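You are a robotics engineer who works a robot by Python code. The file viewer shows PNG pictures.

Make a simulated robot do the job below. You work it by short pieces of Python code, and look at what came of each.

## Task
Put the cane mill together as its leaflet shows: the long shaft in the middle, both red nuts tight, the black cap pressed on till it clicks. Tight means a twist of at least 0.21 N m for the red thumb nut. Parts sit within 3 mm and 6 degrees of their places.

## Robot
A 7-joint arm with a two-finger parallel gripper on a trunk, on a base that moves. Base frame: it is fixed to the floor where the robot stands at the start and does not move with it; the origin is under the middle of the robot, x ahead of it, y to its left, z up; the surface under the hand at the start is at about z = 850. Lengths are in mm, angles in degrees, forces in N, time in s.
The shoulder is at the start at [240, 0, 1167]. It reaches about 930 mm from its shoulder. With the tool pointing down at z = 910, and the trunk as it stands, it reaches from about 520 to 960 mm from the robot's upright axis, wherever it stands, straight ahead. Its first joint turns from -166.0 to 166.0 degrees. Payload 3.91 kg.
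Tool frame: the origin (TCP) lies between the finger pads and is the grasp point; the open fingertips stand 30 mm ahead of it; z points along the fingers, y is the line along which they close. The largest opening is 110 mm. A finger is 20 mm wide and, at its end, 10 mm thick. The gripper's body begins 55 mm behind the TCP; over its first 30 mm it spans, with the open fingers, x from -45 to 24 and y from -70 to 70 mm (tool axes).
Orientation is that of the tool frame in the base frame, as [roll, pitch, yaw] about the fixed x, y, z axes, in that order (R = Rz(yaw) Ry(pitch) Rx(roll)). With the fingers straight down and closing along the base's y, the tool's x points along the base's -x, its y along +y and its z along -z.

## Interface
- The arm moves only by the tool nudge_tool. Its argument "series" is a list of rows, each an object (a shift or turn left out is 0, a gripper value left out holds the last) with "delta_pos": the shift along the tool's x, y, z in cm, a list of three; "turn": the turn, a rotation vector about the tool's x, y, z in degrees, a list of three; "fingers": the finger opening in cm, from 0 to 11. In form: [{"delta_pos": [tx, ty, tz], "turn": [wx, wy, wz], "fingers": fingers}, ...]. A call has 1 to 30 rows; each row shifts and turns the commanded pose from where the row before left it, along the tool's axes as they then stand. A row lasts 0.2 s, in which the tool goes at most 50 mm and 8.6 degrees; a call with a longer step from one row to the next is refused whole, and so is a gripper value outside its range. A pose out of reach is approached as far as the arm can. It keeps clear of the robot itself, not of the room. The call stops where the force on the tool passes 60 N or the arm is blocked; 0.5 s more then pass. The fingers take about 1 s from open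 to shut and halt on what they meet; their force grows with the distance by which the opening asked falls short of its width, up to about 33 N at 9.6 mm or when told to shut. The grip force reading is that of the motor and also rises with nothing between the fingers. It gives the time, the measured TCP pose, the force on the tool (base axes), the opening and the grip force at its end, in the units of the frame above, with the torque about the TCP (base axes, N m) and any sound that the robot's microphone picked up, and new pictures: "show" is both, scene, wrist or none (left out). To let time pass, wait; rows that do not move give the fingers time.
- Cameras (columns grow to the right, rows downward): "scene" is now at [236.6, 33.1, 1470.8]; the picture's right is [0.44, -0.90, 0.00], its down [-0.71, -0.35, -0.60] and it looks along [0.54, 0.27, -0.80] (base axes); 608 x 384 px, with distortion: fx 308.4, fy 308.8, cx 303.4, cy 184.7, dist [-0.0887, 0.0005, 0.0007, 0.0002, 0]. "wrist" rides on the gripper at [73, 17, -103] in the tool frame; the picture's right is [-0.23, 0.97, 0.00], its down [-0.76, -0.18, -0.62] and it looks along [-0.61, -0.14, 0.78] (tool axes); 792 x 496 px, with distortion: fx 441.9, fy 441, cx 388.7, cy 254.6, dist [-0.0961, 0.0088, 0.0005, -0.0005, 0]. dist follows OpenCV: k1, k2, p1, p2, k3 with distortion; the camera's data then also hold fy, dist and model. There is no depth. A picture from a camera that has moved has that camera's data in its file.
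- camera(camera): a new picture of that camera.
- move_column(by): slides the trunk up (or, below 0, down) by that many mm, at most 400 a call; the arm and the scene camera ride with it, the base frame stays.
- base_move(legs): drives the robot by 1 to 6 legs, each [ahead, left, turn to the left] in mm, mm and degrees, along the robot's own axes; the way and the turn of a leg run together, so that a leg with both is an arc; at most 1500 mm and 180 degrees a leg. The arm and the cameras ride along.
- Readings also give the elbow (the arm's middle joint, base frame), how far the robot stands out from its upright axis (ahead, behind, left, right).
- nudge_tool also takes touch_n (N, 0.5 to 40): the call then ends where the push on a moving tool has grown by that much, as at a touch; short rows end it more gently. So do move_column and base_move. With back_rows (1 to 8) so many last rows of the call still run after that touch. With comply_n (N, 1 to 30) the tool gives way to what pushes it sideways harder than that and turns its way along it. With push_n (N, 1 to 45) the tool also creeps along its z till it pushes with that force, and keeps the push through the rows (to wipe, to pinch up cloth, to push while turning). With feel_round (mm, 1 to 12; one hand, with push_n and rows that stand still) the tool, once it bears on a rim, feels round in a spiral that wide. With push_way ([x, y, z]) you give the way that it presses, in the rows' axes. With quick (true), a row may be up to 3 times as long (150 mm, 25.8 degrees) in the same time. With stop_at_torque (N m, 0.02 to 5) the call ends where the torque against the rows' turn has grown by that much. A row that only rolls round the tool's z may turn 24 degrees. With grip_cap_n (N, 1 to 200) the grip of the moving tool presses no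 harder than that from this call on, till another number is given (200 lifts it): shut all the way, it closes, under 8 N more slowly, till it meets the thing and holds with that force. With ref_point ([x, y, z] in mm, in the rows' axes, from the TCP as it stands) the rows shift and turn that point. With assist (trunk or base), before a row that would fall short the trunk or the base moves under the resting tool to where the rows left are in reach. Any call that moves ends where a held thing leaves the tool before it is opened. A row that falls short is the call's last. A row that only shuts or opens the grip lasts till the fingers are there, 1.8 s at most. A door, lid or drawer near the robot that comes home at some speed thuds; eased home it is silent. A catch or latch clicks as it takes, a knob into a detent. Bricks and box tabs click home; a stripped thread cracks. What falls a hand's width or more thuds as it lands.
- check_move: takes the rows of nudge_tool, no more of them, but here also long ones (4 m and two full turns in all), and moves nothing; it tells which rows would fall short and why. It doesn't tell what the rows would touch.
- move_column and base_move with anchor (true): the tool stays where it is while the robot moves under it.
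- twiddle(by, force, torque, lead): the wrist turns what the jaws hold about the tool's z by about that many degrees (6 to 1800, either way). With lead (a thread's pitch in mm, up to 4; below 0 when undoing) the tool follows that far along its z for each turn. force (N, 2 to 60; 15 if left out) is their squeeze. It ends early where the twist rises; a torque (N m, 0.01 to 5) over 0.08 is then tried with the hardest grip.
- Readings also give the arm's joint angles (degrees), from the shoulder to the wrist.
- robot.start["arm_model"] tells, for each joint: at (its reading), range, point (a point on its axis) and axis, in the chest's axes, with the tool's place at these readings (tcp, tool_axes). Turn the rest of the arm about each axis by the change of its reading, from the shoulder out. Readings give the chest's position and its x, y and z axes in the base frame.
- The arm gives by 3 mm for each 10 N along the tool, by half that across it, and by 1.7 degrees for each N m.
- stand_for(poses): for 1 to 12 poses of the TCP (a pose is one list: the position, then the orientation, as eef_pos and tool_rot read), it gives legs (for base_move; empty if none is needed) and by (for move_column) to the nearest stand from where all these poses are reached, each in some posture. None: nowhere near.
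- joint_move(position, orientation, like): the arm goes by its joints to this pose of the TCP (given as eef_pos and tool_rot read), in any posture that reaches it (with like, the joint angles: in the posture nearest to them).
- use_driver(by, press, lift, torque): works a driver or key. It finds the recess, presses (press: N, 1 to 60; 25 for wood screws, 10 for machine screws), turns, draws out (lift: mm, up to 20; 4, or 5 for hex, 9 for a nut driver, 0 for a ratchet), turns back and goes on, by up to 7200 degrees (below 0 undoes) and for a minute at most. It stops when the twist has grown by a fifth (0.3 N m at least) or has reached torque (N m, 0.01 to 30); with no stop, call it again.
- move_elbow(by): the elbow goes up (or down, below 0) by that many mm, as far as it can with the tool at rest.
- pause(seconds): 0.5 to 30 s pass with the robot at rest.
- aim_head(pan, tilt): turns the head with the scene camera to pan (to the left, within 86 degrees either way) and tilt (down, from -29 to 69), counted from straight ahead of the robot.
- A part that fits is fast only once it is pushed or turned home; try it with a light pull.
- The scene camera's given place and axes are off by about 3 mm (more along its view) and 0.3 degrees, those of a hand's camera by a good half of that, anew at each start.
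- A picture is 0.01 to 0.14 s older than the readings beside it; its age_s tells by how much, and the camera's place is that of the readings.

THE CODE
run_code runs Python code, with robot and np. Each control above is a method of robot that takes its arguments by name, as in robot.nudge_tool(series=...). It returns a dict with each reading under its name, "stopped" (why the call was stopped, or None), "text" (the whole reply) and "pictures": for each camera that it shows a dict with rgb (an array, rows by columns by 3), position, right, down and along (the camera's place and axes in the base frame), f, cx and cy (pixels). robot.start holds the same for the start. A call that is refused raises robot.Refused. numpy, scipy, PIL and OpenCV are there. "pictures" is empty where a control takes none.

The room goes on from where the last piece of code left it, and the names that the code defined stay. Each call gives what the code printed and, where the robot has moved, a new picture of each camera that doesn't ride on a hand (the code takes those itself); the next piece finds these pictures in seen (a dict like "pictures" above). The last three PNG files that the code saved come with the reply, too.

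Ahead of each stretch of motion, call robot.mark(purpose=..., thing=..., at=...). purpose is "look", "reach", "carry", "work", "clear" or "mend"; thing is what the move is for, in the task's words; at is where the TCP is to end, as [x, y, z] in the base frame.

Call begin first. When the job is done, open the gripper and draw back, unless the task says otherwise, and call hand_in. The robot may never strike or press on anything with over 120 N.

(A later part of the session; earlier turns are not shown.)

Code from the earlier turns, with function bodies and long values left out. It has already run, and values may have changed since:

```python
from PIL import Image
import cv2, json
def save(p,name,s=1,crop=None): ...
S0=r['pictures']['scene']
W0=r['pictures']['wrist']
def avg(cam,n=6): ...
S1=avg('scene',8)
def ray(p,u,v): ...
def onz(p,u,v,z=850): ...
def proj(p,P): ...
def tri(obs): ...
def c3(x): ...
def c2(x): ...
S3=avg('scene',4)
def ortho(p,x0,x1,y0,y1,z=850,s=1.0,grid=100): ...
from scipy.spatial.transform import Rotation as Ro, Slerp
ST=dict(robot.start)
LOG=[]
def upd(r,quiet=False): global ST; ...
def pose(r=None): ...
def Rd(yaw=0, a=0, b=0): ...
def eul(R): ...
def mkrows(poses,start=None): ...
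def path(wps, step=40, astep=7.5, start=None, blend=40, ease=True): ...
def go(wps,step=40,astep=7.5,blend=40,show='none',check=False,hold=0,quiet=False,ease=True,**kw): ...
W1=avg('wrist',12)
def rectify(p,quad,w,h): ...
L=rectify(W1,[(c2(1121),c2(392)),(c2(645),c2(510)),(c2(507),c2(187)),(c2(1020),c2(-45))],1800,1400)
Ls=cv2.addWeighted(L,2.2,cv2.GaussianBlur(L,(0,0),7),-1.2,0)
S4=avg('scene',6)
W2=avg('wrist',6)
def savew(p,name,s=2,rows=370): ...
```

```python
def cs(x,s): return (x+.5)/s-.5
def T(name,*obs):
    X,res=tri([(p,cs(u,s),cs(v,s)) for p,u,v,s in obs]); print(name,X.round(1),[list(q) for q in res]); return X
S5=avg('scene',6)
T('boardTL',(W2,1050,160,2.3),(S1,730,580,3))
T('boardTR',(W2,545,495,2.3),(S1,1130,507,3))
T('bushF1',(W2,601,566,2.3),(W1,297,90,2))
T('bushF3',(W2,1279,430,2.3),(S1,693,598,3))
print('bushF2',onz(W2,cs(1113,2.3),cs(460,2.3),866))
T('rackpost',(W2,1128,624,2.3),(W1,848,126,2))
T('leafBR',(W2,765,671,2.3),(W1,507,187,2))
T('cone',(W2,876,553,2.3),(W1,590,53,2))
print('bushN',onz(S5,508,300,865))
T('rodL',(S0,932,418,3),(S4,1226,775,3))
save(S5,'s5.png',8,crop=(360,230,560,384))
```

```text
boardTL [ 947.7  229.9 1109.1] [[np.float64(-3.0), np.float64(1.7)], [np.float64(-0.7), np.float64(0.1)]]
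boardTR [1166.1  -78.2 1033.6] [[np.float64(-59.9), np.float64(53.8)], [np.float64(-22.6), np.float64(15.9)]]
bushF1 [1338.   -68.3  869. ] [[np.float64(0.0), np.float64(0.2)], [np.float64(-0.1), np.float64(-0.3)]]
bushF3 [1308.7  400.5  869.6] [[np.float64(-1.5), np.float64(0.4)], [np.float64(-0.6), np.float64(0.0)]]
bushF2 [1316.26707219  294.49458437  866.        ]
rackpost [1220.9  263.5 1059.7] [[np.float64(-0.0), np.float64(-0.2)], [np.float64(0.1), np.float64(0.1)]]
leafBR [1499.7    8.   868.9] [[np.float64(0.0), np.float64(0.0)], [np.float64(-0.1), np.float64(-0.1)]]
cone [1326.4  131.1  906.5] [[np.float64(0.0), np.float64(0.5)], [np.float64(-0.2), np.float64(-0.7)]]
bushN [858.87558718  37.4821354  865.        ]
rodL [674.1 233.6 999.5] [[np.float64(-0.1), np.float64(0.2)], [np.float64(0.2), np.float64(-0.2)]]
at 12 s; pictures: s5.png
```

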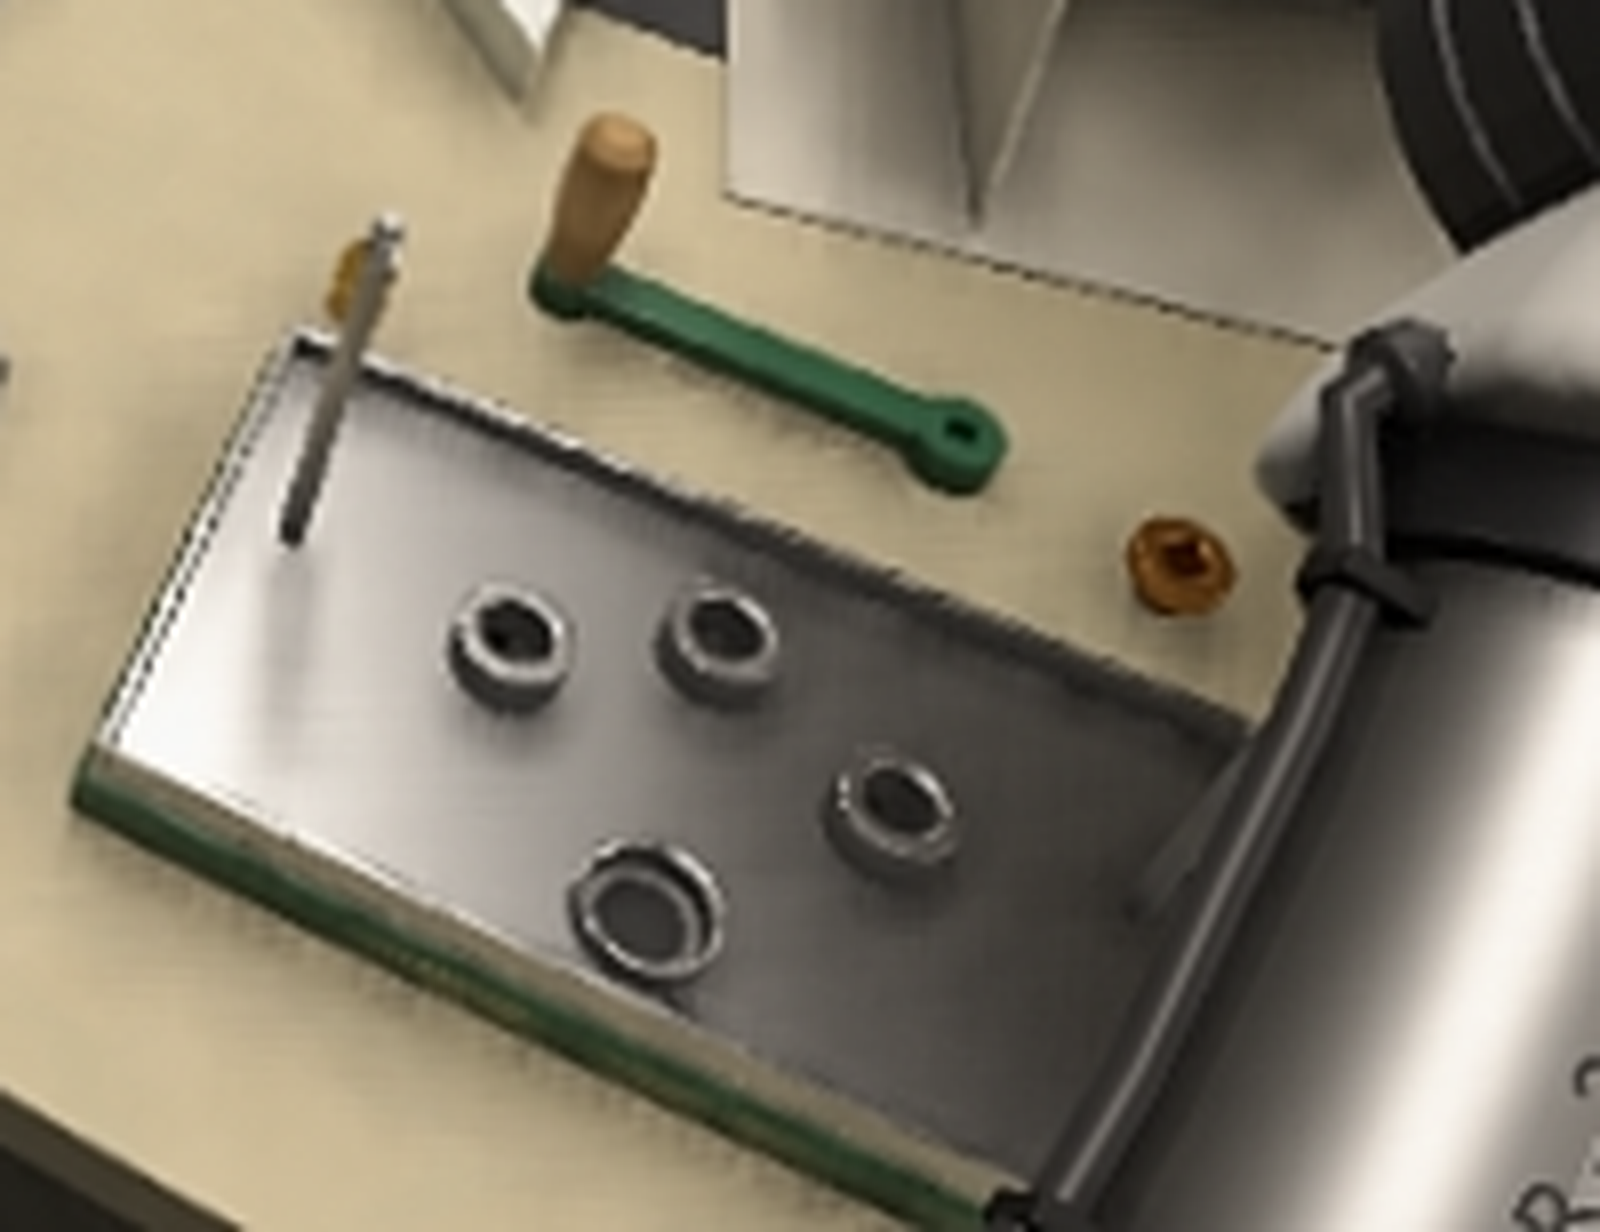

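```python
robot.mark(purpose='reach',thing='bush',at=[859,37,895])
go([([760,130,1170],Rd(10,5),80),([690,85,1060],Rd(15,0),80)],check=True)
r=go([([760,130,1170],Rd(10,5),80),([690,85,1060],Rd(15,0),80)])
W3=avg('wrist',6); savew(W3,'w3.png',2.3)
```

```text
every row is in reach
t 14.0 pos [690.7, 83.4, 1062.1] rot [180.0, -0.2, -165.2] F [-0.5, -0.1, 0.8] T [-0.01, -0.01, 0.01] op 80.2 gf 0.0 
   J [45.1, 96.1, -79.2, 110.1, 99.7, -98.1, 51.5] elb [515.1, -229.0, 1209.3] base [3.2, 0.7, -0.0] chestz 1166.7 | stopped: None | joints allow a turn about the tool's z of: [130.0, -220.0]
at 14 s; pictures: scene, w3.png
```

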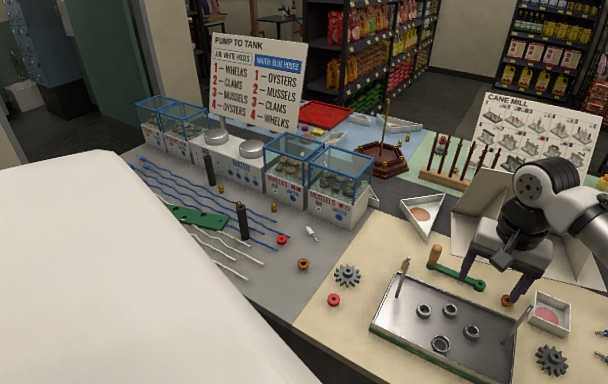

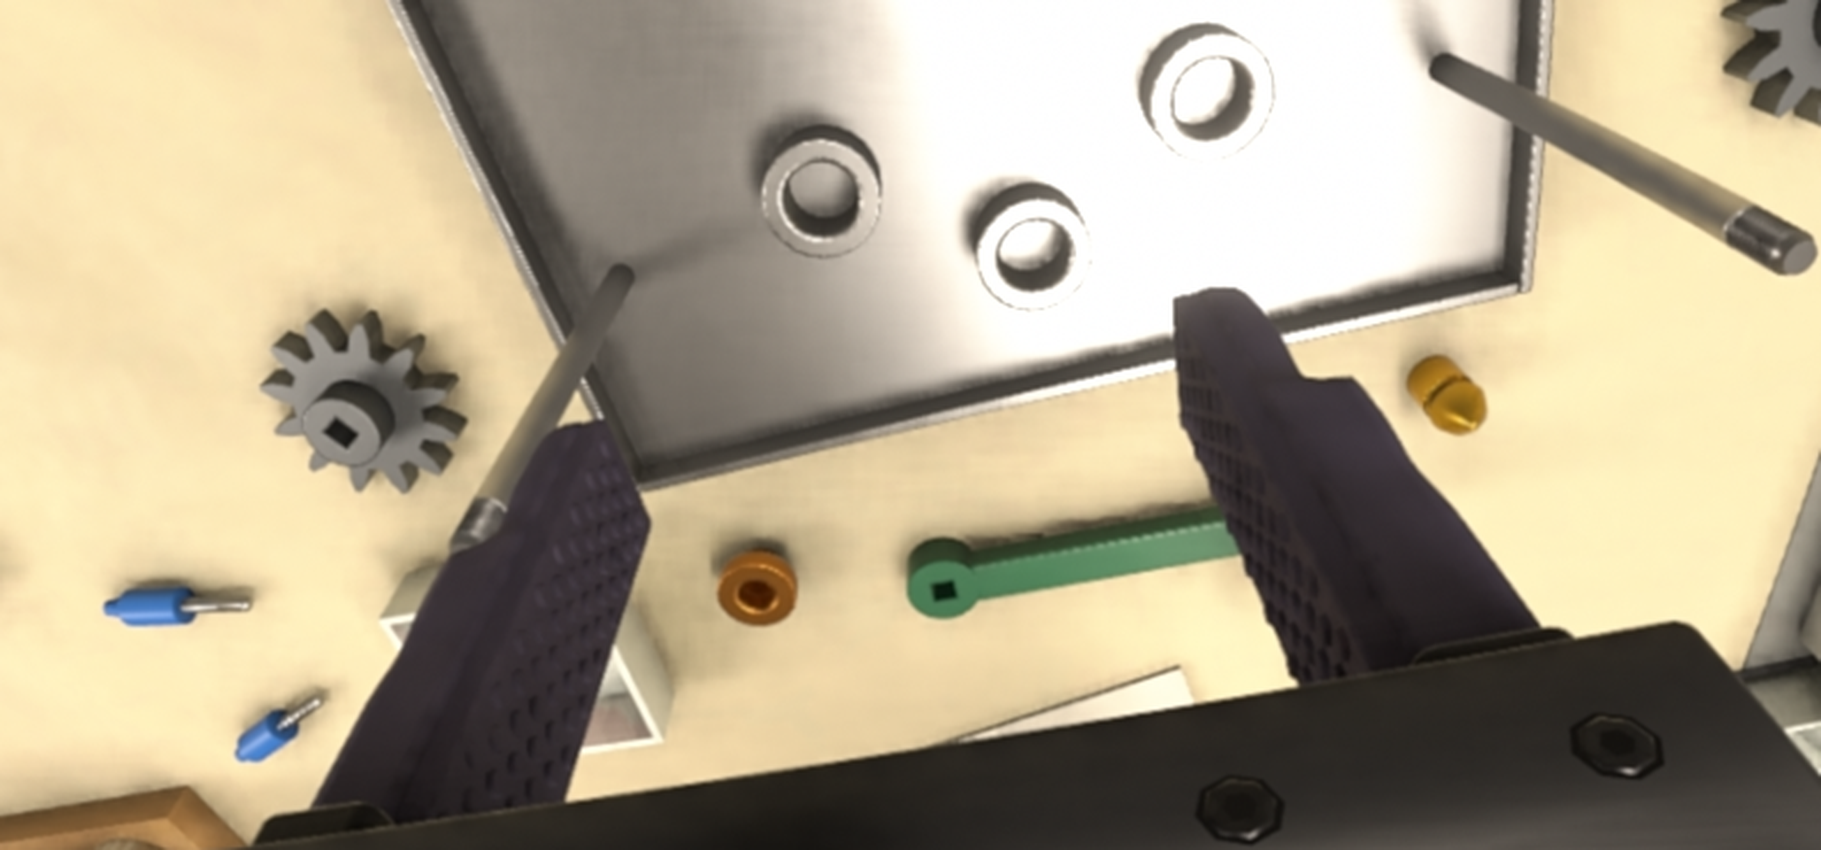

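```python
def T(name,*obs):
    X,res=tri([(p,cs(u,s),cs(v,s)) for p,u,v,s in obs]); print(name,X.round(1),np.array(res).tolist()); return X
S6=avg('scene',6)
def s5(u,v): return (S5,u+360*8,v+230*8,8)
T('sockL',(W3,1211,95,2.3),(W0,530,566,2),s5(513,636))
T('sockM',(W3,1033,252,2.3),(W0,495,629,2),s5(721,632))
T('sockR',(W3,821,198,2.3),s5(896,803))
T('rodLtop',(W3,1797,257,2.3),s5(387,222))
T('rodLbot',(W3,1441,66,2.3),s5(291,540),(W0,640,518,2))
T('rodRtop',(W3,468,537,2.3),(S3,636,636,3))
T('rodRbot',(W3,622,275,2.3),(S3,668,750,3))
T('bush',(W3,757,594,2.3),s5(1182,556))
T('crankhub',(W3,944,590,2.3),s5(961,430))
T('gearR',(W3,340,432,2.3),(S3,775,671,3))
T('corner BL',(W3,1530,292,2.3),s5(292,325),(W0,738,593,2))
save(W3,'a.png',8,crop=(280,200,460,300))
save(S6,'b.png',8,crop=(420,140,608,330))
```

```text
sockL [672.9 164.5 889.7] [[1.7, 0.4], [-0.1, -0.9], [0.6, 0.0]]
sockM [716.4 123.4 889.4] [[2.8, -0.7], [0.3, -0.4], [1.1, 0.3]]
sockR [703.5  64.9 888.6] [[3.5, -0.5], [1.1, 0.5]]
rodLtop [ 664.4  231.8 1011.9] [[-1.7, -2.3], [0.0, -0.5]]
rodLbot [663.9 229.9 875.8] [[0.1, 0.7], [0.2, -0.5], [-0.6, -1.3]]
rodRtop [ 730.6    2.  1011.7] [[0.1, -0.2], [-0.0, -0.1]]
rodRbot [730.4   3.2 879.1] [[0.2, -0.2], [0.0, -0.1]]
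bush [850.1  38.4 877.4] [[2.2, -1.8], [1.1, -0.1]]
crankhub [869.9 108.4 850.4] [[1.5, 0.2], [0.5, 0.4]]
gearR [784.3 -98.6 878.7] [[0.7, -1.4], [0.1, -0.5]]
corner BL [720.7 271.4 887.6] [[-0.4, -1.1], [0.4, -0.7], [-0.1, -1.2]]
at 14 s; pictures: a.png, b.png
```

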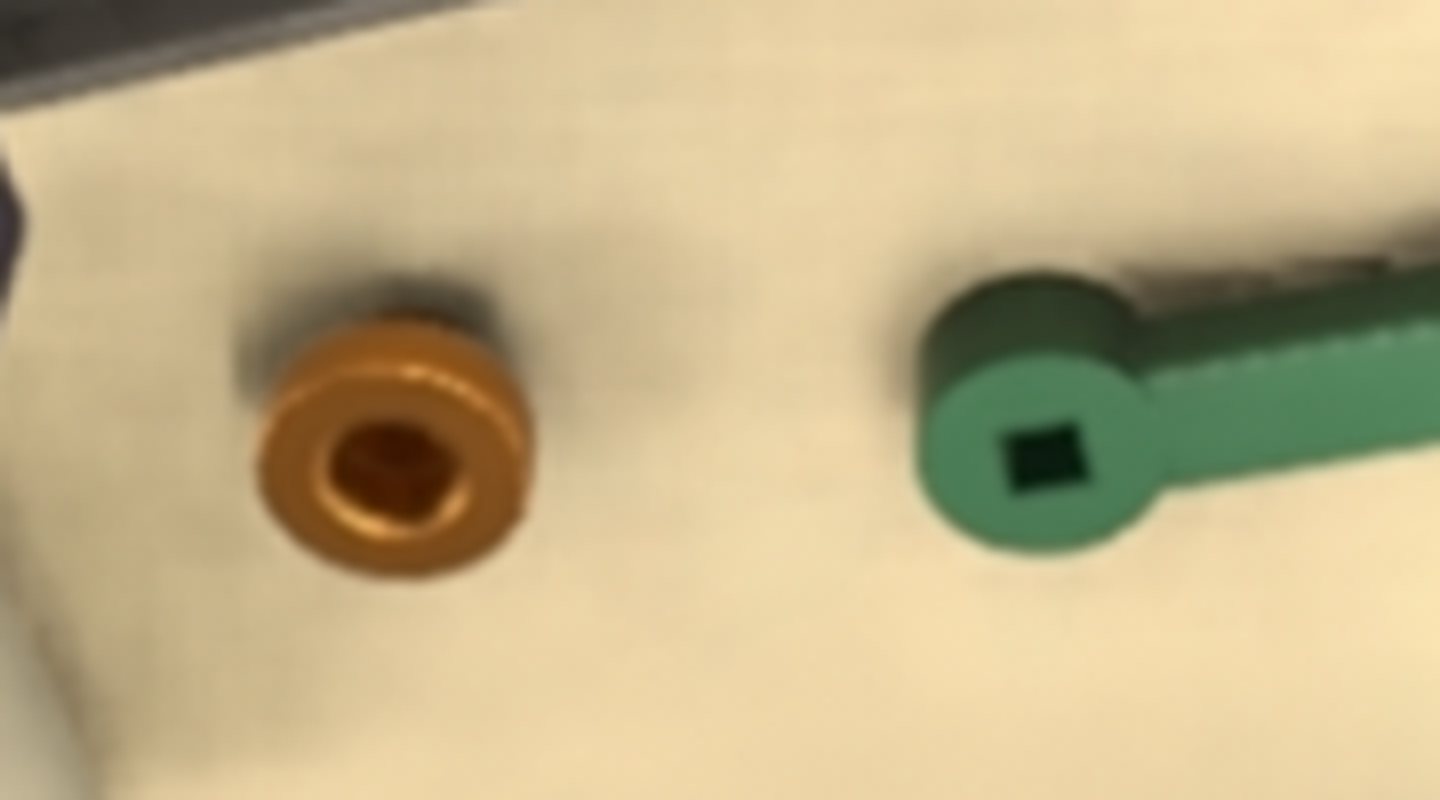

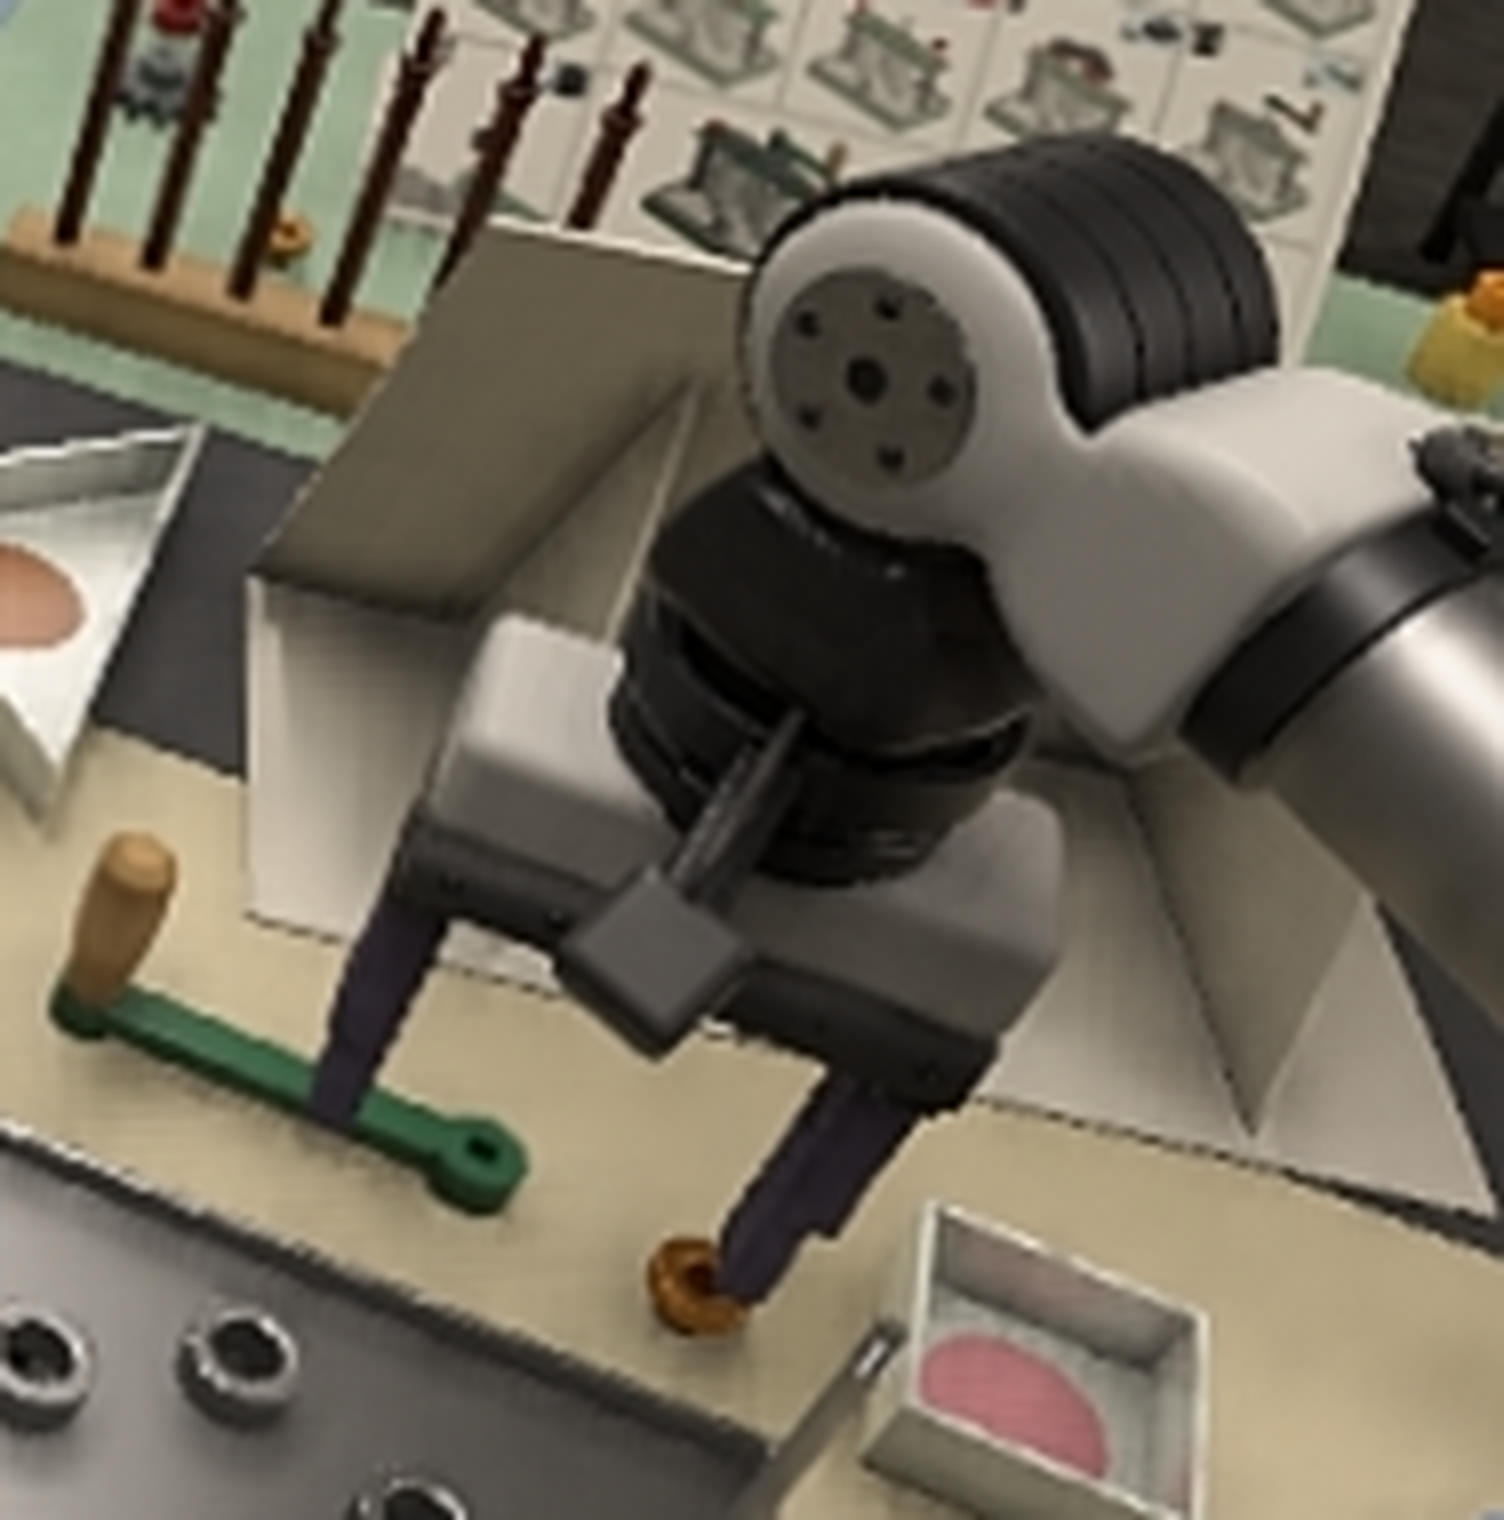

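```python
r=go([([800,65,1055],Rd(-8,0),55),([852,40,955],Rd(-20,0),50)],step=35)
W4=avg('wrist',6); savew(W4,'w4.png',2.3)
```

```text
t 16.1 pos [850.8, 41.1, 954.3] rot [-179.8, 0.1, 159.9] F [-0.9, -0.2, 0.4] T [-0.02, -0.01, -0.03] op 49.9 gf 0.0 
   J [33.8, 89.4, -90.7, 75.4, 89.3, -89.4, 61.6] elb [560.3, -172.5, 1163.9] base [3.2, 0.7, -0.0] chestz 1167.9 | stopped: None | joints allow a turn about the tool's z of: [110.0, -230.0]
at 16 s; pictures: scene, w4.png
```

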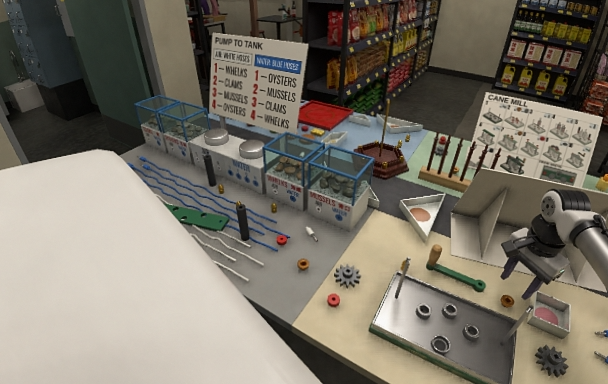

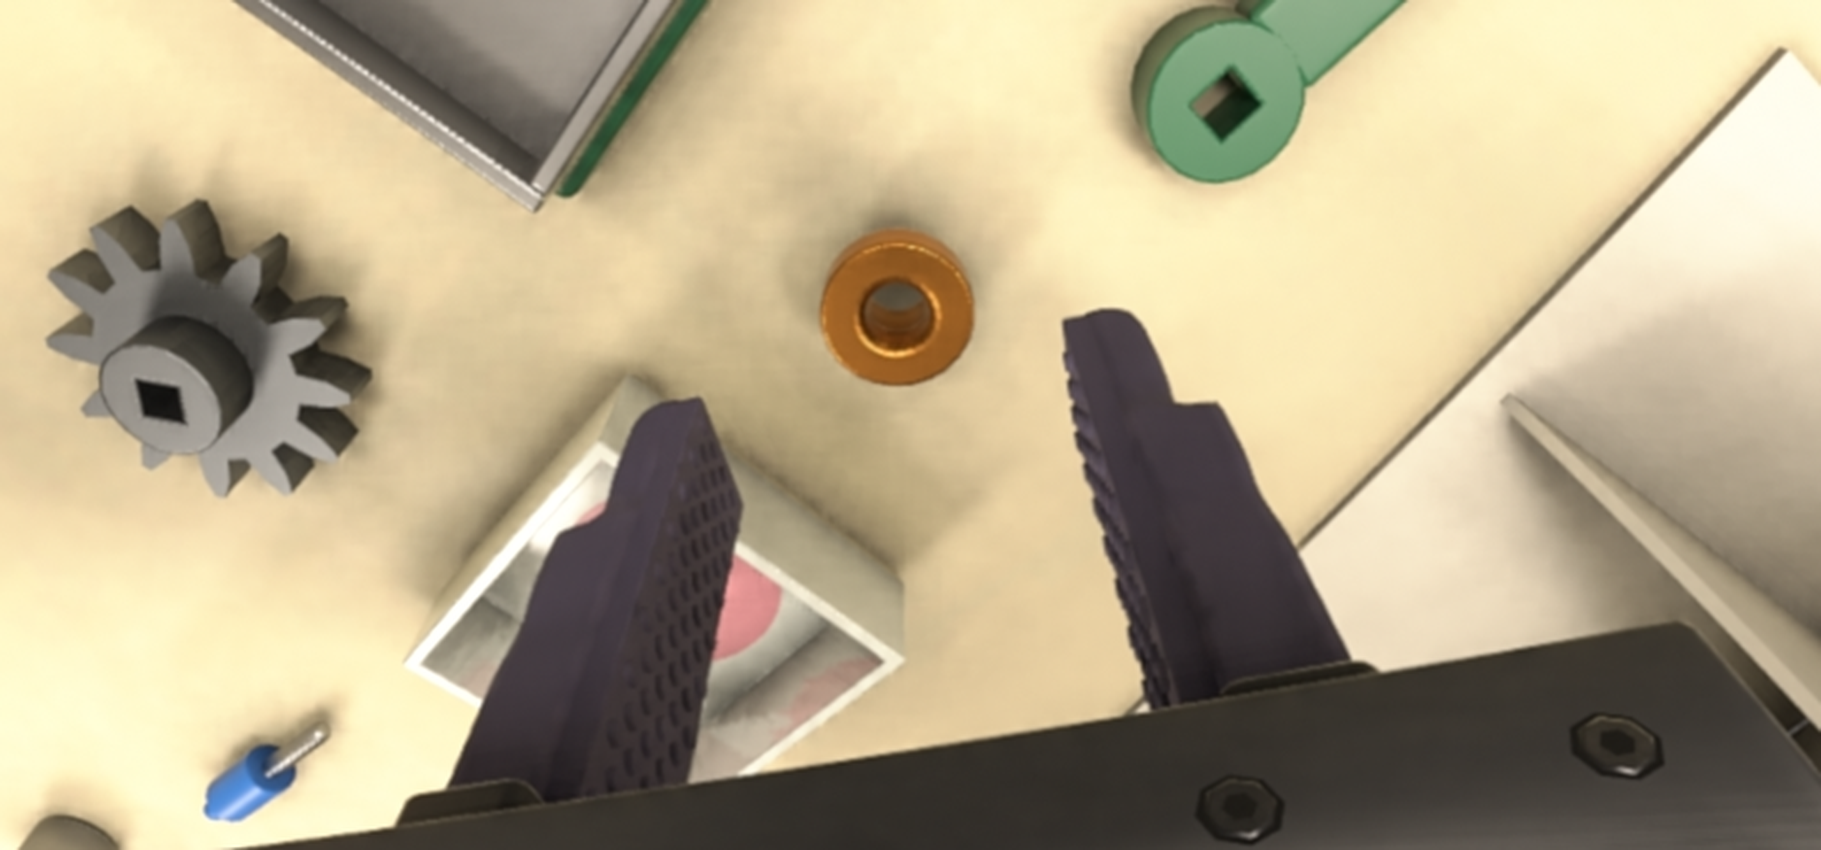

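```python
from scipy.optimize import least_squares
from scipy.ndimage import map_coordinates, gaussian_filter
def circ(c,r,n=48,a0=0,a1=360):
    t=np.radians(np.linspace(a0,a1,n,endpoint=(a1-a0<360))); return np.stack([c[0]+r*np.cos(t),c[1]+r*np.sin(t),np.full(n,c[2])],1)
def sq(c,w,ang,n=6,m=0.7):
    out=[]
    for k in range(4):
        a=np.radians(ang+90*k); u=np.array([np.cos(a),np.sin(a),0]); v=np.array([-u[1],u[0],0])
        for s in np.linspace(-m,m,n): out.append(np.array(c)+u*w/2+v*s*w/2)
    return np.array(out)
def view(p,curves=(),center=None,half=40,s=8,pts=(),gamma=1.0,flip=False):
    if center is None: center=np.mean(np.atleast_2d(proj(p,curves[0])),0)
    elif len(center)==3: center=proj(p,center)
    hw,hh=(half,half) if np.isscalar(half) else half
    u0,v0=int(round(center[0]-hw)),int(round(center[1]-hh))
    M=np.array([[1/s,0,u0+.5/s-.5],[0,1/s,v0+.5/s-.5]])
    im=cv2.warpAffine(p['rgb'],M,(int(2*hw*s),int(2*hh*s)),flags=cv2.INTER_CUBIC|cv2.WARP_INVERSE_MAP)
    if gamma!=1: im=(255*(im/255.)**gamma).astype(np.uint8)
    cols=[(255,0,0),(0,255,0),(0,200,255),(255,0,255),(255,255,0),(0,0,255)]
    for i,c in enumerate(curves):
        for u,v in np.atleast_2d(proj(p,c)):
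            cv2.circle(im,(int(round((u-u0+.5)*s-.5)),int(round((v-v0+.5)*s-.5))),1,cols[i%6],-1)
    for u,v in pts: cv2.circle(im,(int(round((u-u0+.5)*s-.5)),int(round((v-v0+.5)*s-.5))),2,(255,255,255),-1)
    st=10 if hw<=60 else 20 if hw<=150 else 50
    for u in range((u0//st+1)*st,u0+int(2*hw),st):
        x=int((u-u0+.5)*s); cv2.line(im,(x,0),(x,6),(255,0,255),1); cv2.putText(im,str(u),(x-12,18),0,0.4,(255,0,255),1)
    for v in range((v0//st+1)*st,v0+int(2*hh),st):
        y=int((v-v0+.5)*s); cv2.line(im,(0,y),(6,y),(255,0,255),1); cv2.putText(im,str(v),(8,y+4),0,0.4,(255,0,255),1)
    return im
def mosaic(ims,name='m.png',cols=3):
    h=max(i.shape[0] for i in ims); w=max(i.shape[1] for i in ims); cols=min(cols,len(ims)); rows=-(-len(ims)//cols)
    M=np.zeros((rows*h,cols*w,3),np.uint8)
    for k,i in enumerate(ims): M[k//cols*h:k//cols*h+i.shape[0],k%cols*w:k%cols*w+i.shape[1]]=i
    Image.fromarray(M).save(name)
def edges(p,P,c,rng=3.0,sign=0):
    # image edge points near projected curve P; normals from neighbours / outward from c
    uv=proj(p,P); 
    d=P-np.array(c); d[:,2]=0
    tang=np.roll(P,-1,0)-np.roll(P,1,0); tang[0]=P[1]-P[0]; tang[-1]=P[-1]-P[-2]
    t2=proj(p,P+tang*0.01)-uv; n=np.stack([t2[:,1],-t2[:,0]],1); n/=np.linalg.norm(n,axis=1)[:,None]
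    o=proj(p,P+d*0.01)-uv; n*=np.sign((n*o).sum(1))[:,None]
    ss=np.arange(-rng-1,rng+1.01,0.125)
    g=gaussian_filter(p['rgb'].astype(float),(0.5,0.5,0))
    Q=uv[:,None]+n[:,None]*ss[None,:,None]
    I=np.stack([map_coordinates(g[...,k],[Q[...,1],Q[...,0]],order=3,mode='nearest') for k in range(3)],-1)
    G=np.gradient(I,axis=1)*8; Gm=np.linalg.norm(G,axis=2)/1.732
    if sign: Gm=Gm*(np.sign(G.sum(2))==sign)
    Gm[:,:8]=0; Gm[:,-8:]=0
    k=Gm.argmax(1); w=Gm.max(1); ok=(k>8)&(k<len(ss)-9)&(uv[:,0]>2)&(uv[:,0]<p['rgb'].shape[1]-3)&(uv[:,1]>2)&(uv[:,1]<p['rgb'].shape[0]-3)
    return uv+n*ss[k][:,None],n,w*ok
def fitcurve(p,fn,x0,cfn,rngs=(4,2.5,1.5,1.5),sign=0,minw=3,mask=None):
    x=np.array(x0,float)
    for rg in rngs:
        P=fn(x); e,n,w=edges(p,P,cfn(x),rg,sign); ok=w>minw
        if mask is not None: ok&=mask(P,proj(p,P))
        f=lambda x:((proj(p,fn(x))-e)*n).sum(1)[ok]
        s=least_squares(f,x,loss='cauchy',f_scale=0.4); x=s.x
    return x,float(np.median(np.abs(s.fun))),int(ok.sum()),e[ok]
def fitc(p,c,r,a0=0,a1=360,fixr=False,**kw):
    z=c[2]
    if fixr:
        x,res,n,e=fitcurve(p,lambda x:circ([x[0],x[1],z],r,48,a0,a1),c[:2],lambda x:[x[0],x[1],z],**kw); x=np.r_[x,r]
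    else: x,res,n,e=fitcurve(p,lambda x:circ([x[0],x[1],z],x[2],48,a0,a1),[c[0],c[1],r],lambda x:[x[0],x[1],z],**kw)
    return dict(c=np.array([x[0],x[1],z]),r=x[2],res=res,n=n,e=e,uv=proj(p,[x[0],x[1],z]))
def fitsq(p,c,w,ang,**kw):
    z=c[2]; x,res,n,e=fitcurve(p,lambda x:sq([x[0],x[1],z],x[2],x[3]),[c[0],c[1],w,ang],lambda x:[x[0],x[1],z],**kw)
    return dict(c=np.array([x[0],x[1],z]),w=x[2],ang=x[3],res=res,n=n,e=e,uv=proj(p,[x[0],x[1],z]))
def pr(f): print({k:(np.round(v,2).tolist()) for k,v in f.items() if k!='e'})
b=T('bush',(W3,757,594,2.3),(W4,897,314,2.3))
ch=T('crankhub',(W3,944,590,2.3),(W4,1226,103,2.3))
g=T('gearR',(W3,340,432,2.3),(W4,161,402,2.3))
T('cornerBR',(W3,640,490,2.3),(W4,535,211,2.3))
T('foot',(W3,1180,667,2.3),(W4,1783,49,2.3))
T('box',(W3,381,623,2.3),(W4,404,662,2.3))
T('box2',(W3,662,742,2.3),(W4,905,660,2.3))
ims=[]
for p in (W3,W4):
    f=fitc(p,b,14); pr(f); ims.append(view(p,[circ(f['c'],f['r']),circ(f['c']-[0,0,8],f['r'])],half=45,s=6))
    f=fitsq(p,ch,9,15,sign=1); pr(f); f2=fitc(p,ch,14); pr(f2); ims.append(view(p,[sq(f['c'],f['w'],f['ang']),circ(f2['c'],f2['r'])],half=45,s=6))
    f=fitsq(p,g,9,-10,sign=1); pr(f); f2=fitc(p,g,12); pr(f2); ims.append(view(p,[sq(f['c'],f['w'],f['ang']),circ(f2['c'],f2['r'])],half=45,s=6))
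mosaic(ims)
```

```text
bush [858.5  36.7 868.5] [[1.9, -0.6], [-2.6, 2.8]]
crankhub [854.8 107.1 869.5] [[1.9, 0.4], [-4.1, 1.6]]
gearR [785.8 -99.4 876.5] [[1.4, -1.2], [-1.0, 2.7]]
cornerBR [802.1   1.3 885.5] [[0.2, -0.1], [-0.3, 0.4]]
foot [903.4 208.7 857.5] [[0.7, 0.8], [-2.4, -0.5]]
box [ 861.2 -102.7  886.3] [[1.1, -1.5], [-0.7, 2.8]]
box2 [929.8  -6.4 878.9] [[1.0, -1.1], [-0.8, 2.3]]
{'c': [861.09, 34.63, 868.52], 'r': 14.44, 'res': 0.14, 'n': 46, 'uv': [328.46, 259.64]}
{'c': [855.05, 105.47, 869.53], 'w': 8.3, 'ang': 12.51, 'res': 0.12, 'n': 24, 'uv': [410.09, 256.82]}
{'c': [854.89, 105.39, 869.53], 'r': 13.85, 'res': 0.12, 'n': 40, 'uv': [410.01, 256.68]}
{'c': [787.4, -100.78, 876.49], 'w': 8.84, 'ang': -46.93, 'res': 0.13, 'n': 24, 'uv': [147.87, 188.13]}
{'c': [787.79, -100.56, 876.49], 'r': 13.16, 'res': 0.24, 'n': 45, 'uv': [148.29, 188.58]}
{'c': [858.65, 37.41, 868.52], 'r': 14.84, 'res': 0.35, 'n': 37, 'uv': [388.61, 138.54]}
{'c': [855.18, 108.42, 869.53], 'w': 9.59, 'ang': 12.72, 'res': 0.14, 'n': 20, 'uv': [531.93, 45.21]}
{'c': [855.63, 108.83, 869.53], 'r': 13.65, 'res': 0.23, 'n': 46, 'uv': [533.31, 45.66]}
{'c': [785.71, -97.74, 876.49], 'w': 8.74, 'ang': -10.21, 'res': 0.44, 'n': 12, 'uv': [70.41, 175.42]}
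{'c': [784.95, -97.78, 876.49], 'r': 13.2, 'res': 0.33, 'n': 44, 'uv': [69.07, 174.32]}
at 16 s; pictures: m.png
```

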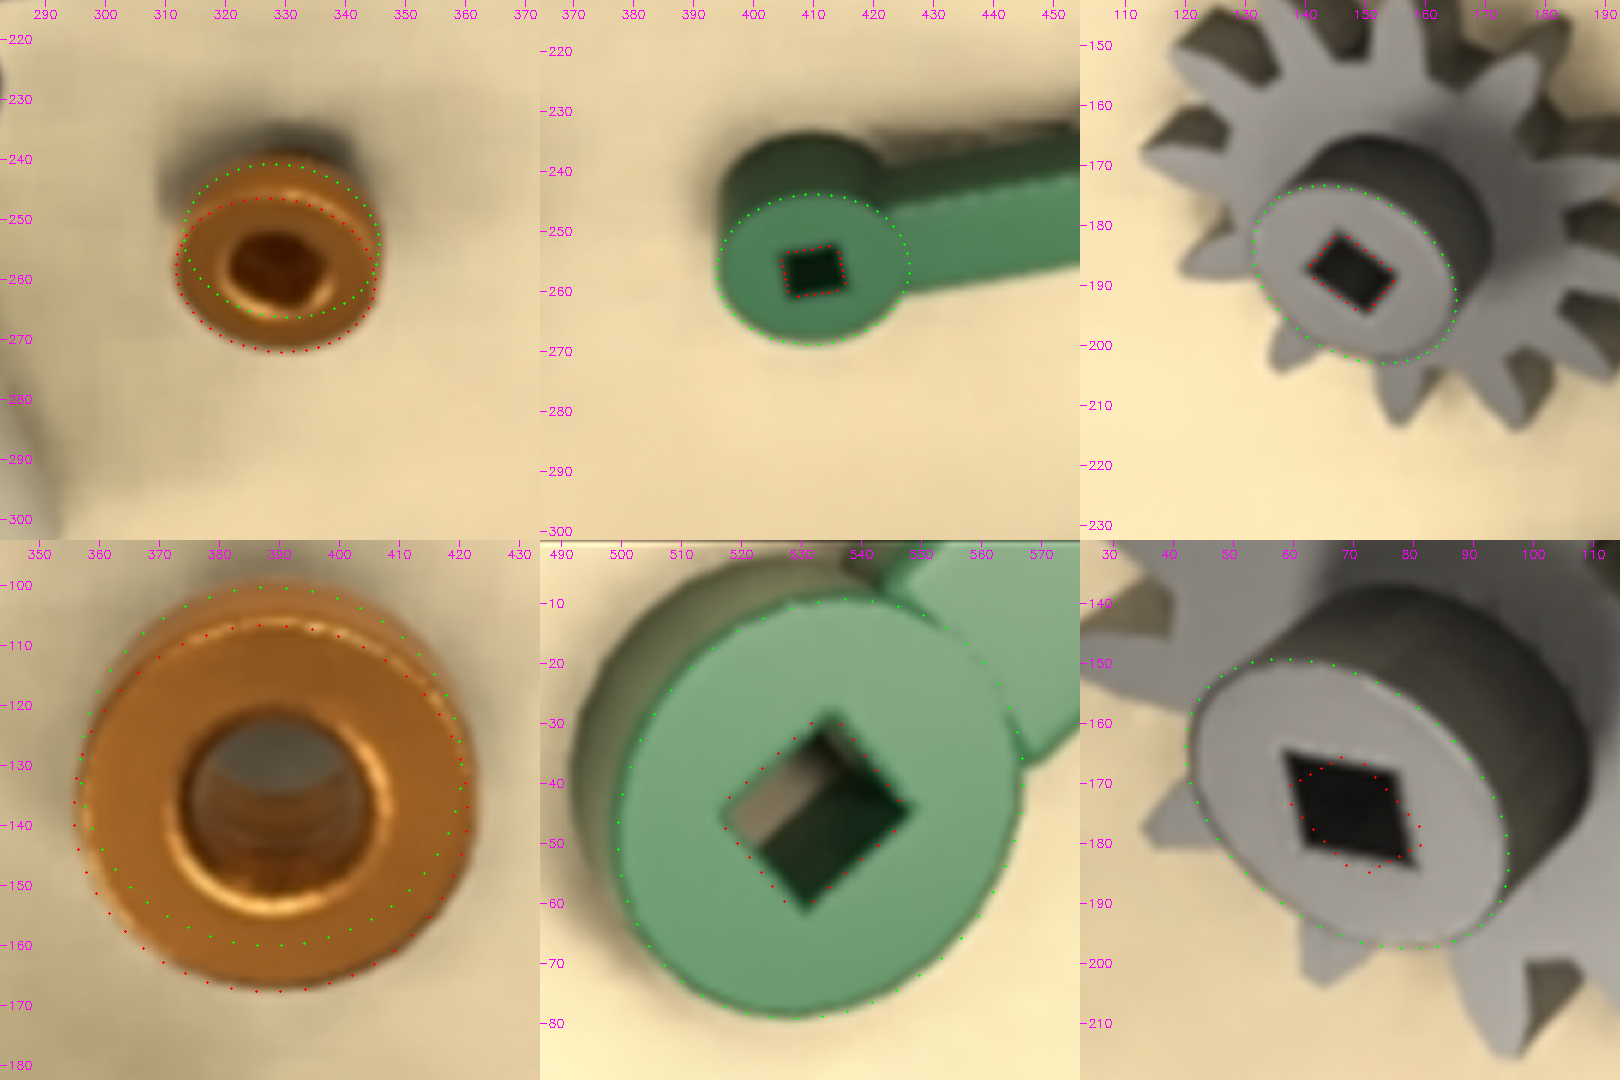

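```python
def toolof(p,r):
    P,R=pose(r); p['tp']=P; p['tR']=R; p['op']=r['opening']
    C=np.stack([p['right'],p['down'],p['along']],1)
    return R.inv().apply(p['position']-P), R.inv().as_matrix()@C
for p,r in [(W0,robot.start),(W1,LOG[0]),(W2,LOG[1]),(W3,LOG[2]),(W4,LOG[3])]:
    t,C=toolof(p,r); print(t.round(2),C[:,0].round(4),C[:,2].round(4))
ims=[]
for p in (W0,W3,W4):
    for sg in (-1,1):
        L=[[x,sg*p['op']/2,30] for x in np.linspace(-10,10,11)]+[[10,sg*p['op']/2,z] for z in np.linspace(30,-10,11)]+[[10,sg*(p['op']/2+y),30] for y in np.linspace(0,10,6)]+[[-10,sg*p['op']/2,z] for z in np.linspace(30,-10,11)]
        P=p['tp']+p['tR'].apply(L)
        ims.append(view(p,[P],center=P[8],half=55,s=5,gamma=0.6))
mosaic([ims[i] for i in (0,2,4,1,3,5)])
```

```text
[  71.41   17.08 -105.48] [-0.2273  0.9739 -0.0012] [-0.6085 -0.1411  0.7809]
[  69.42   15.6  -102.68] [-0.2273  0.9739 -0.0019] [-0.607  -0.1402  0.7822]
[  71.3    18.68 -104.22] [-0.2269  0.9739  0.    ] [-0.6075 -0.1415  0.7816]
[  72.19   15.87 -104.75] [-2.277e-01  9.737e-01 -1.000e-04] [-0.6077 -0.1421  0.7814]
[  72.22   18.51 -102.19] [-0.2246  0.9744  0.0018] [-0.6082 -0.1417  0.7811]
at 16 s; pictures: m.png
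```

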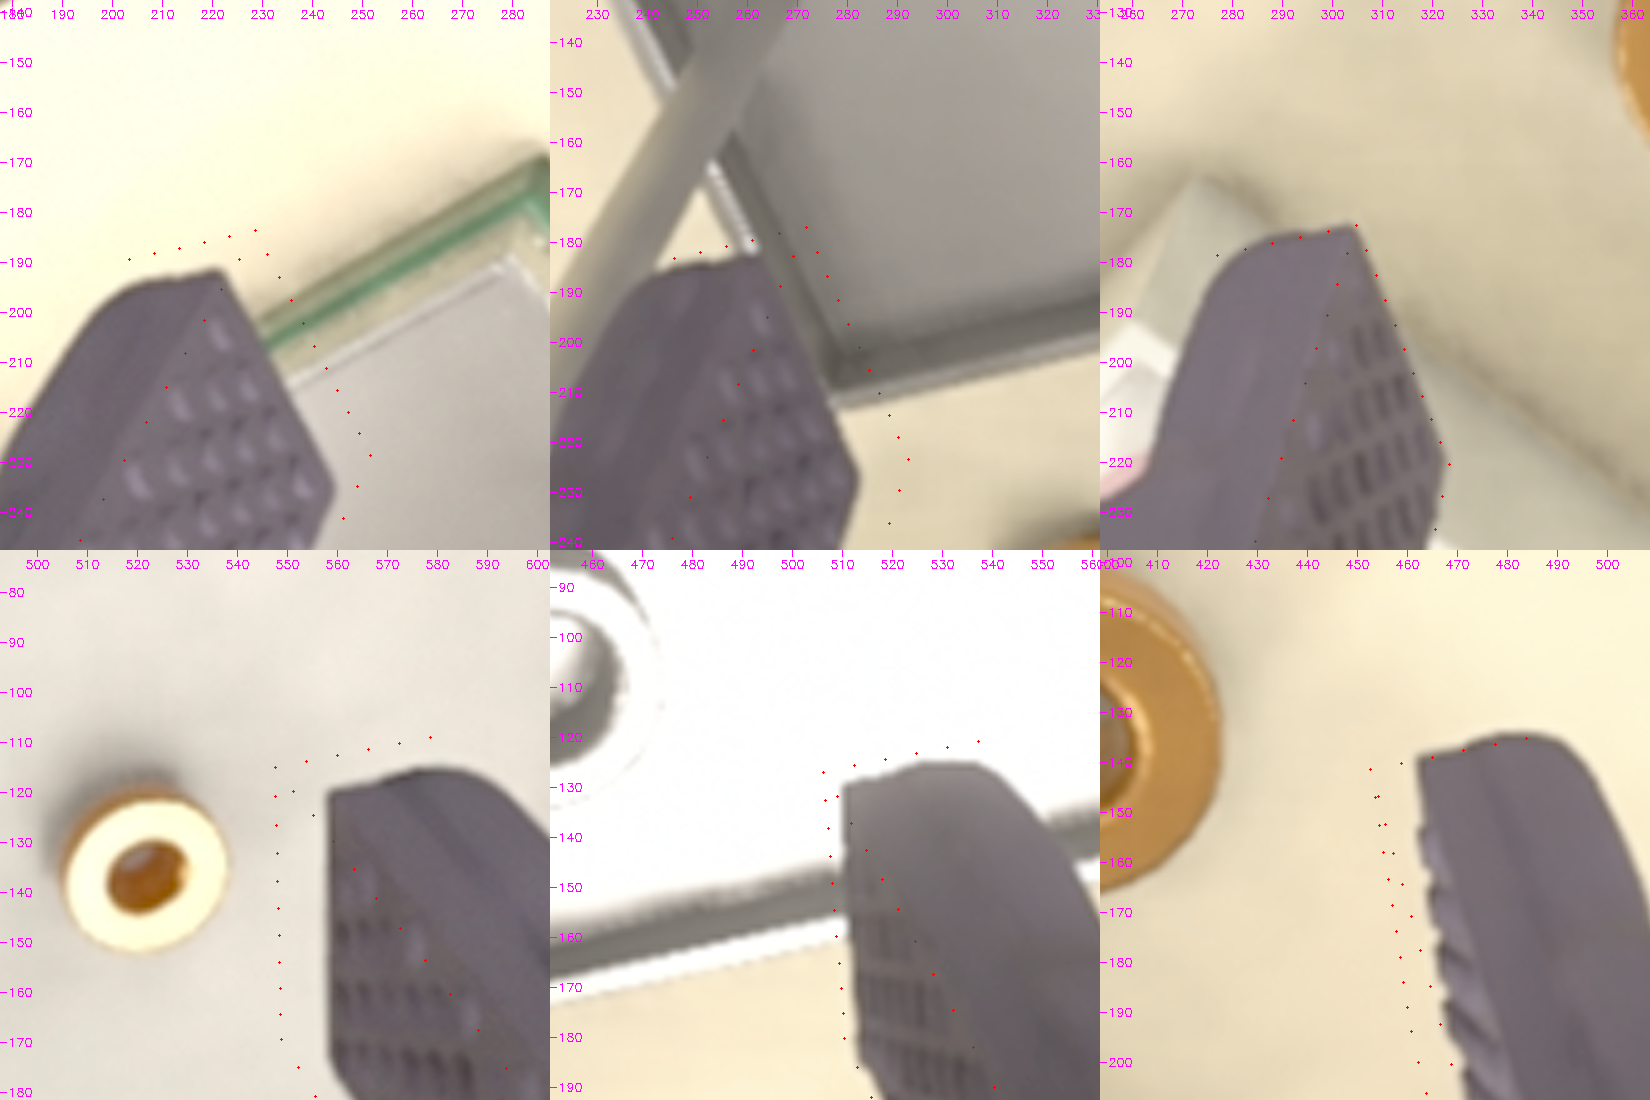

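```python
for i in range(4):
    r=robot.camera(camera='wrist'); p=r['pictures']['wrist']; print(r['text'][:600].replace('\n',' | ')); print([k for k in r], p['position'],p['right'],p['along'])
print(W4['position'],LOG[-1]['eef_pos'],LOG[-1]['text'])
import os; print(os.listdir('.'))
```

```text
taken
['stopped', 'text', 'taken', 'pictures'] [ 789.3   83.7 1056.3] [ 0.5458  0.8379 -0.0048] [ 0.5228 -0.3451 -0.7795]
taken
['stopped', 'text', 'taken', 'pictures'] [ 789.3   83.7 1056.3] [ 0.5458  0.8379 -0.0048] [ 0.5228 -0.3451 -0.7795]
taken
['stopped', 'text', 'taken', 'pictures'] [ 789.3   83.7 1056.3] [ 0.5458  0.8379 -0.0048] [ 0.5228 -0.3451 -0.7795]
taken
['stopped', 'text', 'taken', 'pictures'] [ 789.3   83.7 1056.3] [ 0.5458  0.8379 -0.0048] [ 0.5228 -0.3451 -0.7795]
[ 789.3   83.7 1056.3] [850.8, 41.1, 954.3] clock: 16.1
eef_pos: [850.8, 41.1, 954.3]
tool_rot: [-179.8, 0.1, 159.9]
wrist_force: [-0.9, -0.2, 0.4]
ft_torque: [-0.02, -0.01, -0.03]
opening: 49.9
grip_force: 0.0
joint angles: [33.8, 89.4, -90.7, 75.4, 89.3, -89.4, 61.6]
elbow: [560.3, -172.5, 1163.9]
joints allow a turn about the tool's z of: [110.0, -230.0]
trunk travel left (down, up): [-682.0, 0.0]
robot x, y, heading: [3.2, 0.7, -0.0]
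stands out: [902.0, 340.0, 340.0, 340.0]
chest position: [139.9, 0.0, 1167.9]
chest axes: [[1.0, 0.0, 0.0], [0.0, 1.0, 0.0], [0.0, 0.0, 1.0]]
head pan, tilt: [48.1, 36.0]
['s3.png', 's5.png', 'now.json', '.link', 's0.png', 'w2.png', 'leaf.png', '.new', 'a.png', 's4.png', '.mark', 'o0.png', 'w4.png', '.shown', 's2.png', 's1.png', 'o1.png', 'printed.txt', 'w0.png', 's1z.png', 'pics', 'w3.png', 'w1.png', 'm.png', 'b.png']
at 16 s; pictures: none, as the robot has not moved
```

```python
Cs=[toolof(p,r) for p,r in [(W0,robot.start),(W1,LOG[0]),(W2,LOG[1]),(W3,LOG[2]),(W4,LOG[3])]]
HR=Ro.from_matrix([c[1] for c in Cs]).mean(); Ht0=np.mean([c[0] for c in Cs],0)
def camT(t,R,base=W0):
    M=R.as_matrix(); return dict(base,position=np.array(t),right=M[:,0],down=M[:,1],along=M[:,2])
fo=[(110,-1,1,221.8,191.3),(110,-1,-1,244.5,235.5),(110,1,1,558.0,120.2),(110,1,-1,558.3,173.5),(80.2,-1,-1,282.5,227.5),(80.2,1,1,510,129.3),(49.9,-1,1,303.7,172.7),(49.9,-1,-1,322.5,220.5),(49.9,1,1,462,139.2)]
def f(x):
    c=camT(x[:3],HR*Ro.from_rotvec(x[3:6],degrees=True)); r=[]
    for op,sy,sx,u,v in fo: r+=list((proj(c,[sx*x[7],sy*(op/2+x[6]),x[8]])-[u,v])/0.5)
    return np.r_[r,x[3:6]/0.17,(x[:3]-Ht0)/2,(x[8]-30)/0.3]
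s=least_squares(f,np.r_[Ht0,0,0,0,1,10,30]); print(s.x.round(2),Ht0,s.fun.round(1))
```

```text
[ 7.0770e+01  1.6730e+01 -1.0041e+02  3.0000e-02  0.0000e+00  2.0000e-02
  1.3100e+00  9.6400e+00  2.9920e+01] [  71.30989171   17.14912785 -103.86196053] [-0.2  0.2  0.8 -0.1 -0.3 -0.4 -0.1  0.7 -0.1  0.6  0.3  0.2  0.2  0.3
 -0.7 -1.4  0.2 -0.2  0.2  0.   0.1 -0.3 -0.2  1.7 -0.3]
at 16 s; pictures: none, as the robot has not moved
```

```python
Ht=np.array([70.8,16.7,-100.8])
def setpose(p,P,R):
    p['tp']=np.array(P,float); p['tR']=R; M=(R*HR).as_matrix()
    p['position']=p['tp']+R.apply(Ht); p['right'],p['down'],p['along']=M[:,0],M[:,1],M[:,2]; return p
def fuse(p,r,prior=None):
    P,R=pose(r); Rc=Ro.from_matrix(np.stack([p['right'],p['down'],p['along']],1))*HR.inv()
    p['raw']=(np.array(p['position']),Rc,P,R); p['op']=r['opening']
    Rm=Ro.concatenate([R,Rc]).mean(); Pc=p['position']-Rm.apply(Ht0)
    Pm=(P+Pc)/2
    if prior is not None and np.linalg.norm(prior[0]-Pm)<2.5: Pm=(P+Pc+prior[0])/3
    return setpose(p,Pm,Rm)
for p,r in [(W0,robot.start),(W1,LOG[0]),(W2,LOG[1]),(W3,LOG[2]),(W4,LOG[3])]: fuse(p,r)
EST=(W4['tp'].copy(),W4['tR'])
PICS={}
def shot(name=None,n=5,s=2.3,out=True):
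    global EST
    p=fuse(avg('wrist',n),ST,EST); EST=(p['tp'].copy(),p['tR'])
    if name: PICS[name]=p
    if out: savew(p,'w.png',s)
    print('shot',name,'tool',p['tp'].round(2),eul(p['tR']))
    return p
def go(wps,step=40,astep=7.5,blend=40,show='none',check=False,hold=0,quiet=False,ease=True,tail=(),**kw):
    global EST
    ps=path(wps,step,astep,start=EST,blend=blend,ease=ease); rows=mkrows(ps,EST)
    rows+=[{'delta_pos':[0,0,0]} for i in range(hold)]+list(tail)
    if check:
        if len(rows)>30: k=len(rows)/27; rows=mkrows(path(wps,step*k,astep*k,start=EST,blend=blend),EST)
        r=robot.check_move(series=rows); print(r['text']); return r
    while rows:
        k=len(rows) if len(rows)<=30 else min(30,(len(rows)+1)//2)
        ch,rows=rows[:k],rows[k:]
        r=upd(robot.nudge_tool(series=ch,show='none',**kw),quiet or bool(rows))
        if r['stopped']:
            if rows: upd(r)
            break
    P,R=pose(r)
    if r['stopped'] or np.linalg.norm(P-ps[-1][0])>3 or 'push_n' in kw or 'comply_n' in kw: EST=(P,R)
    else: EST=(0.7*ps[-1][0]+0.3*P, Ro.concatenate([ps[-1][1],R]).mean())
    return r
def grip(w,**kw):
    return upd(robot.nudge_tool(series=[{'fingers':w/10}],show='none',**kw))
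def intool(p,X): return p['tR'].inv().apply(np.array(X)-p['tp'])
b=T('bush',(W3,328.8,259,1),(W4,389.3,136.8,1))
T('crank',(W3,410.05,256.75,1),(W4,533,45.3,1)); T('gear',(W3,147.9,188.2,1),(W4,69.6,174.3,1))
T('box bottom',(W3,672,695,2.3),(W4,905,583,2.3))
f=fitc(W4,b,14.8); pr(f); print(intool(W4,f['c']))
```

```text
bush [858.   36.8 868.6] [[0.7, -0.2], [-1.0, 1.1]]
crank [856.6 106.9 865.2] [[1.0, 0.2], [-2.1, 0.8]]
gear [785.8 -97.3 876.4] [[0.7, -0.6], [-0.5, 1.4]]
box bottom [926.2  -5.1 852.6] [[0.9, -0.7], [-0.8, 1.6]]
{'c': [858.12, 37.39, 868.63], 'r': 15.09, 'res': 0.15, 'n': 44, 'uv': [389.66, 137.48]}
[-8.43098939 -1.25078189 84.86176686]
at 16 s; pictures: none, as the robot has not moved
```

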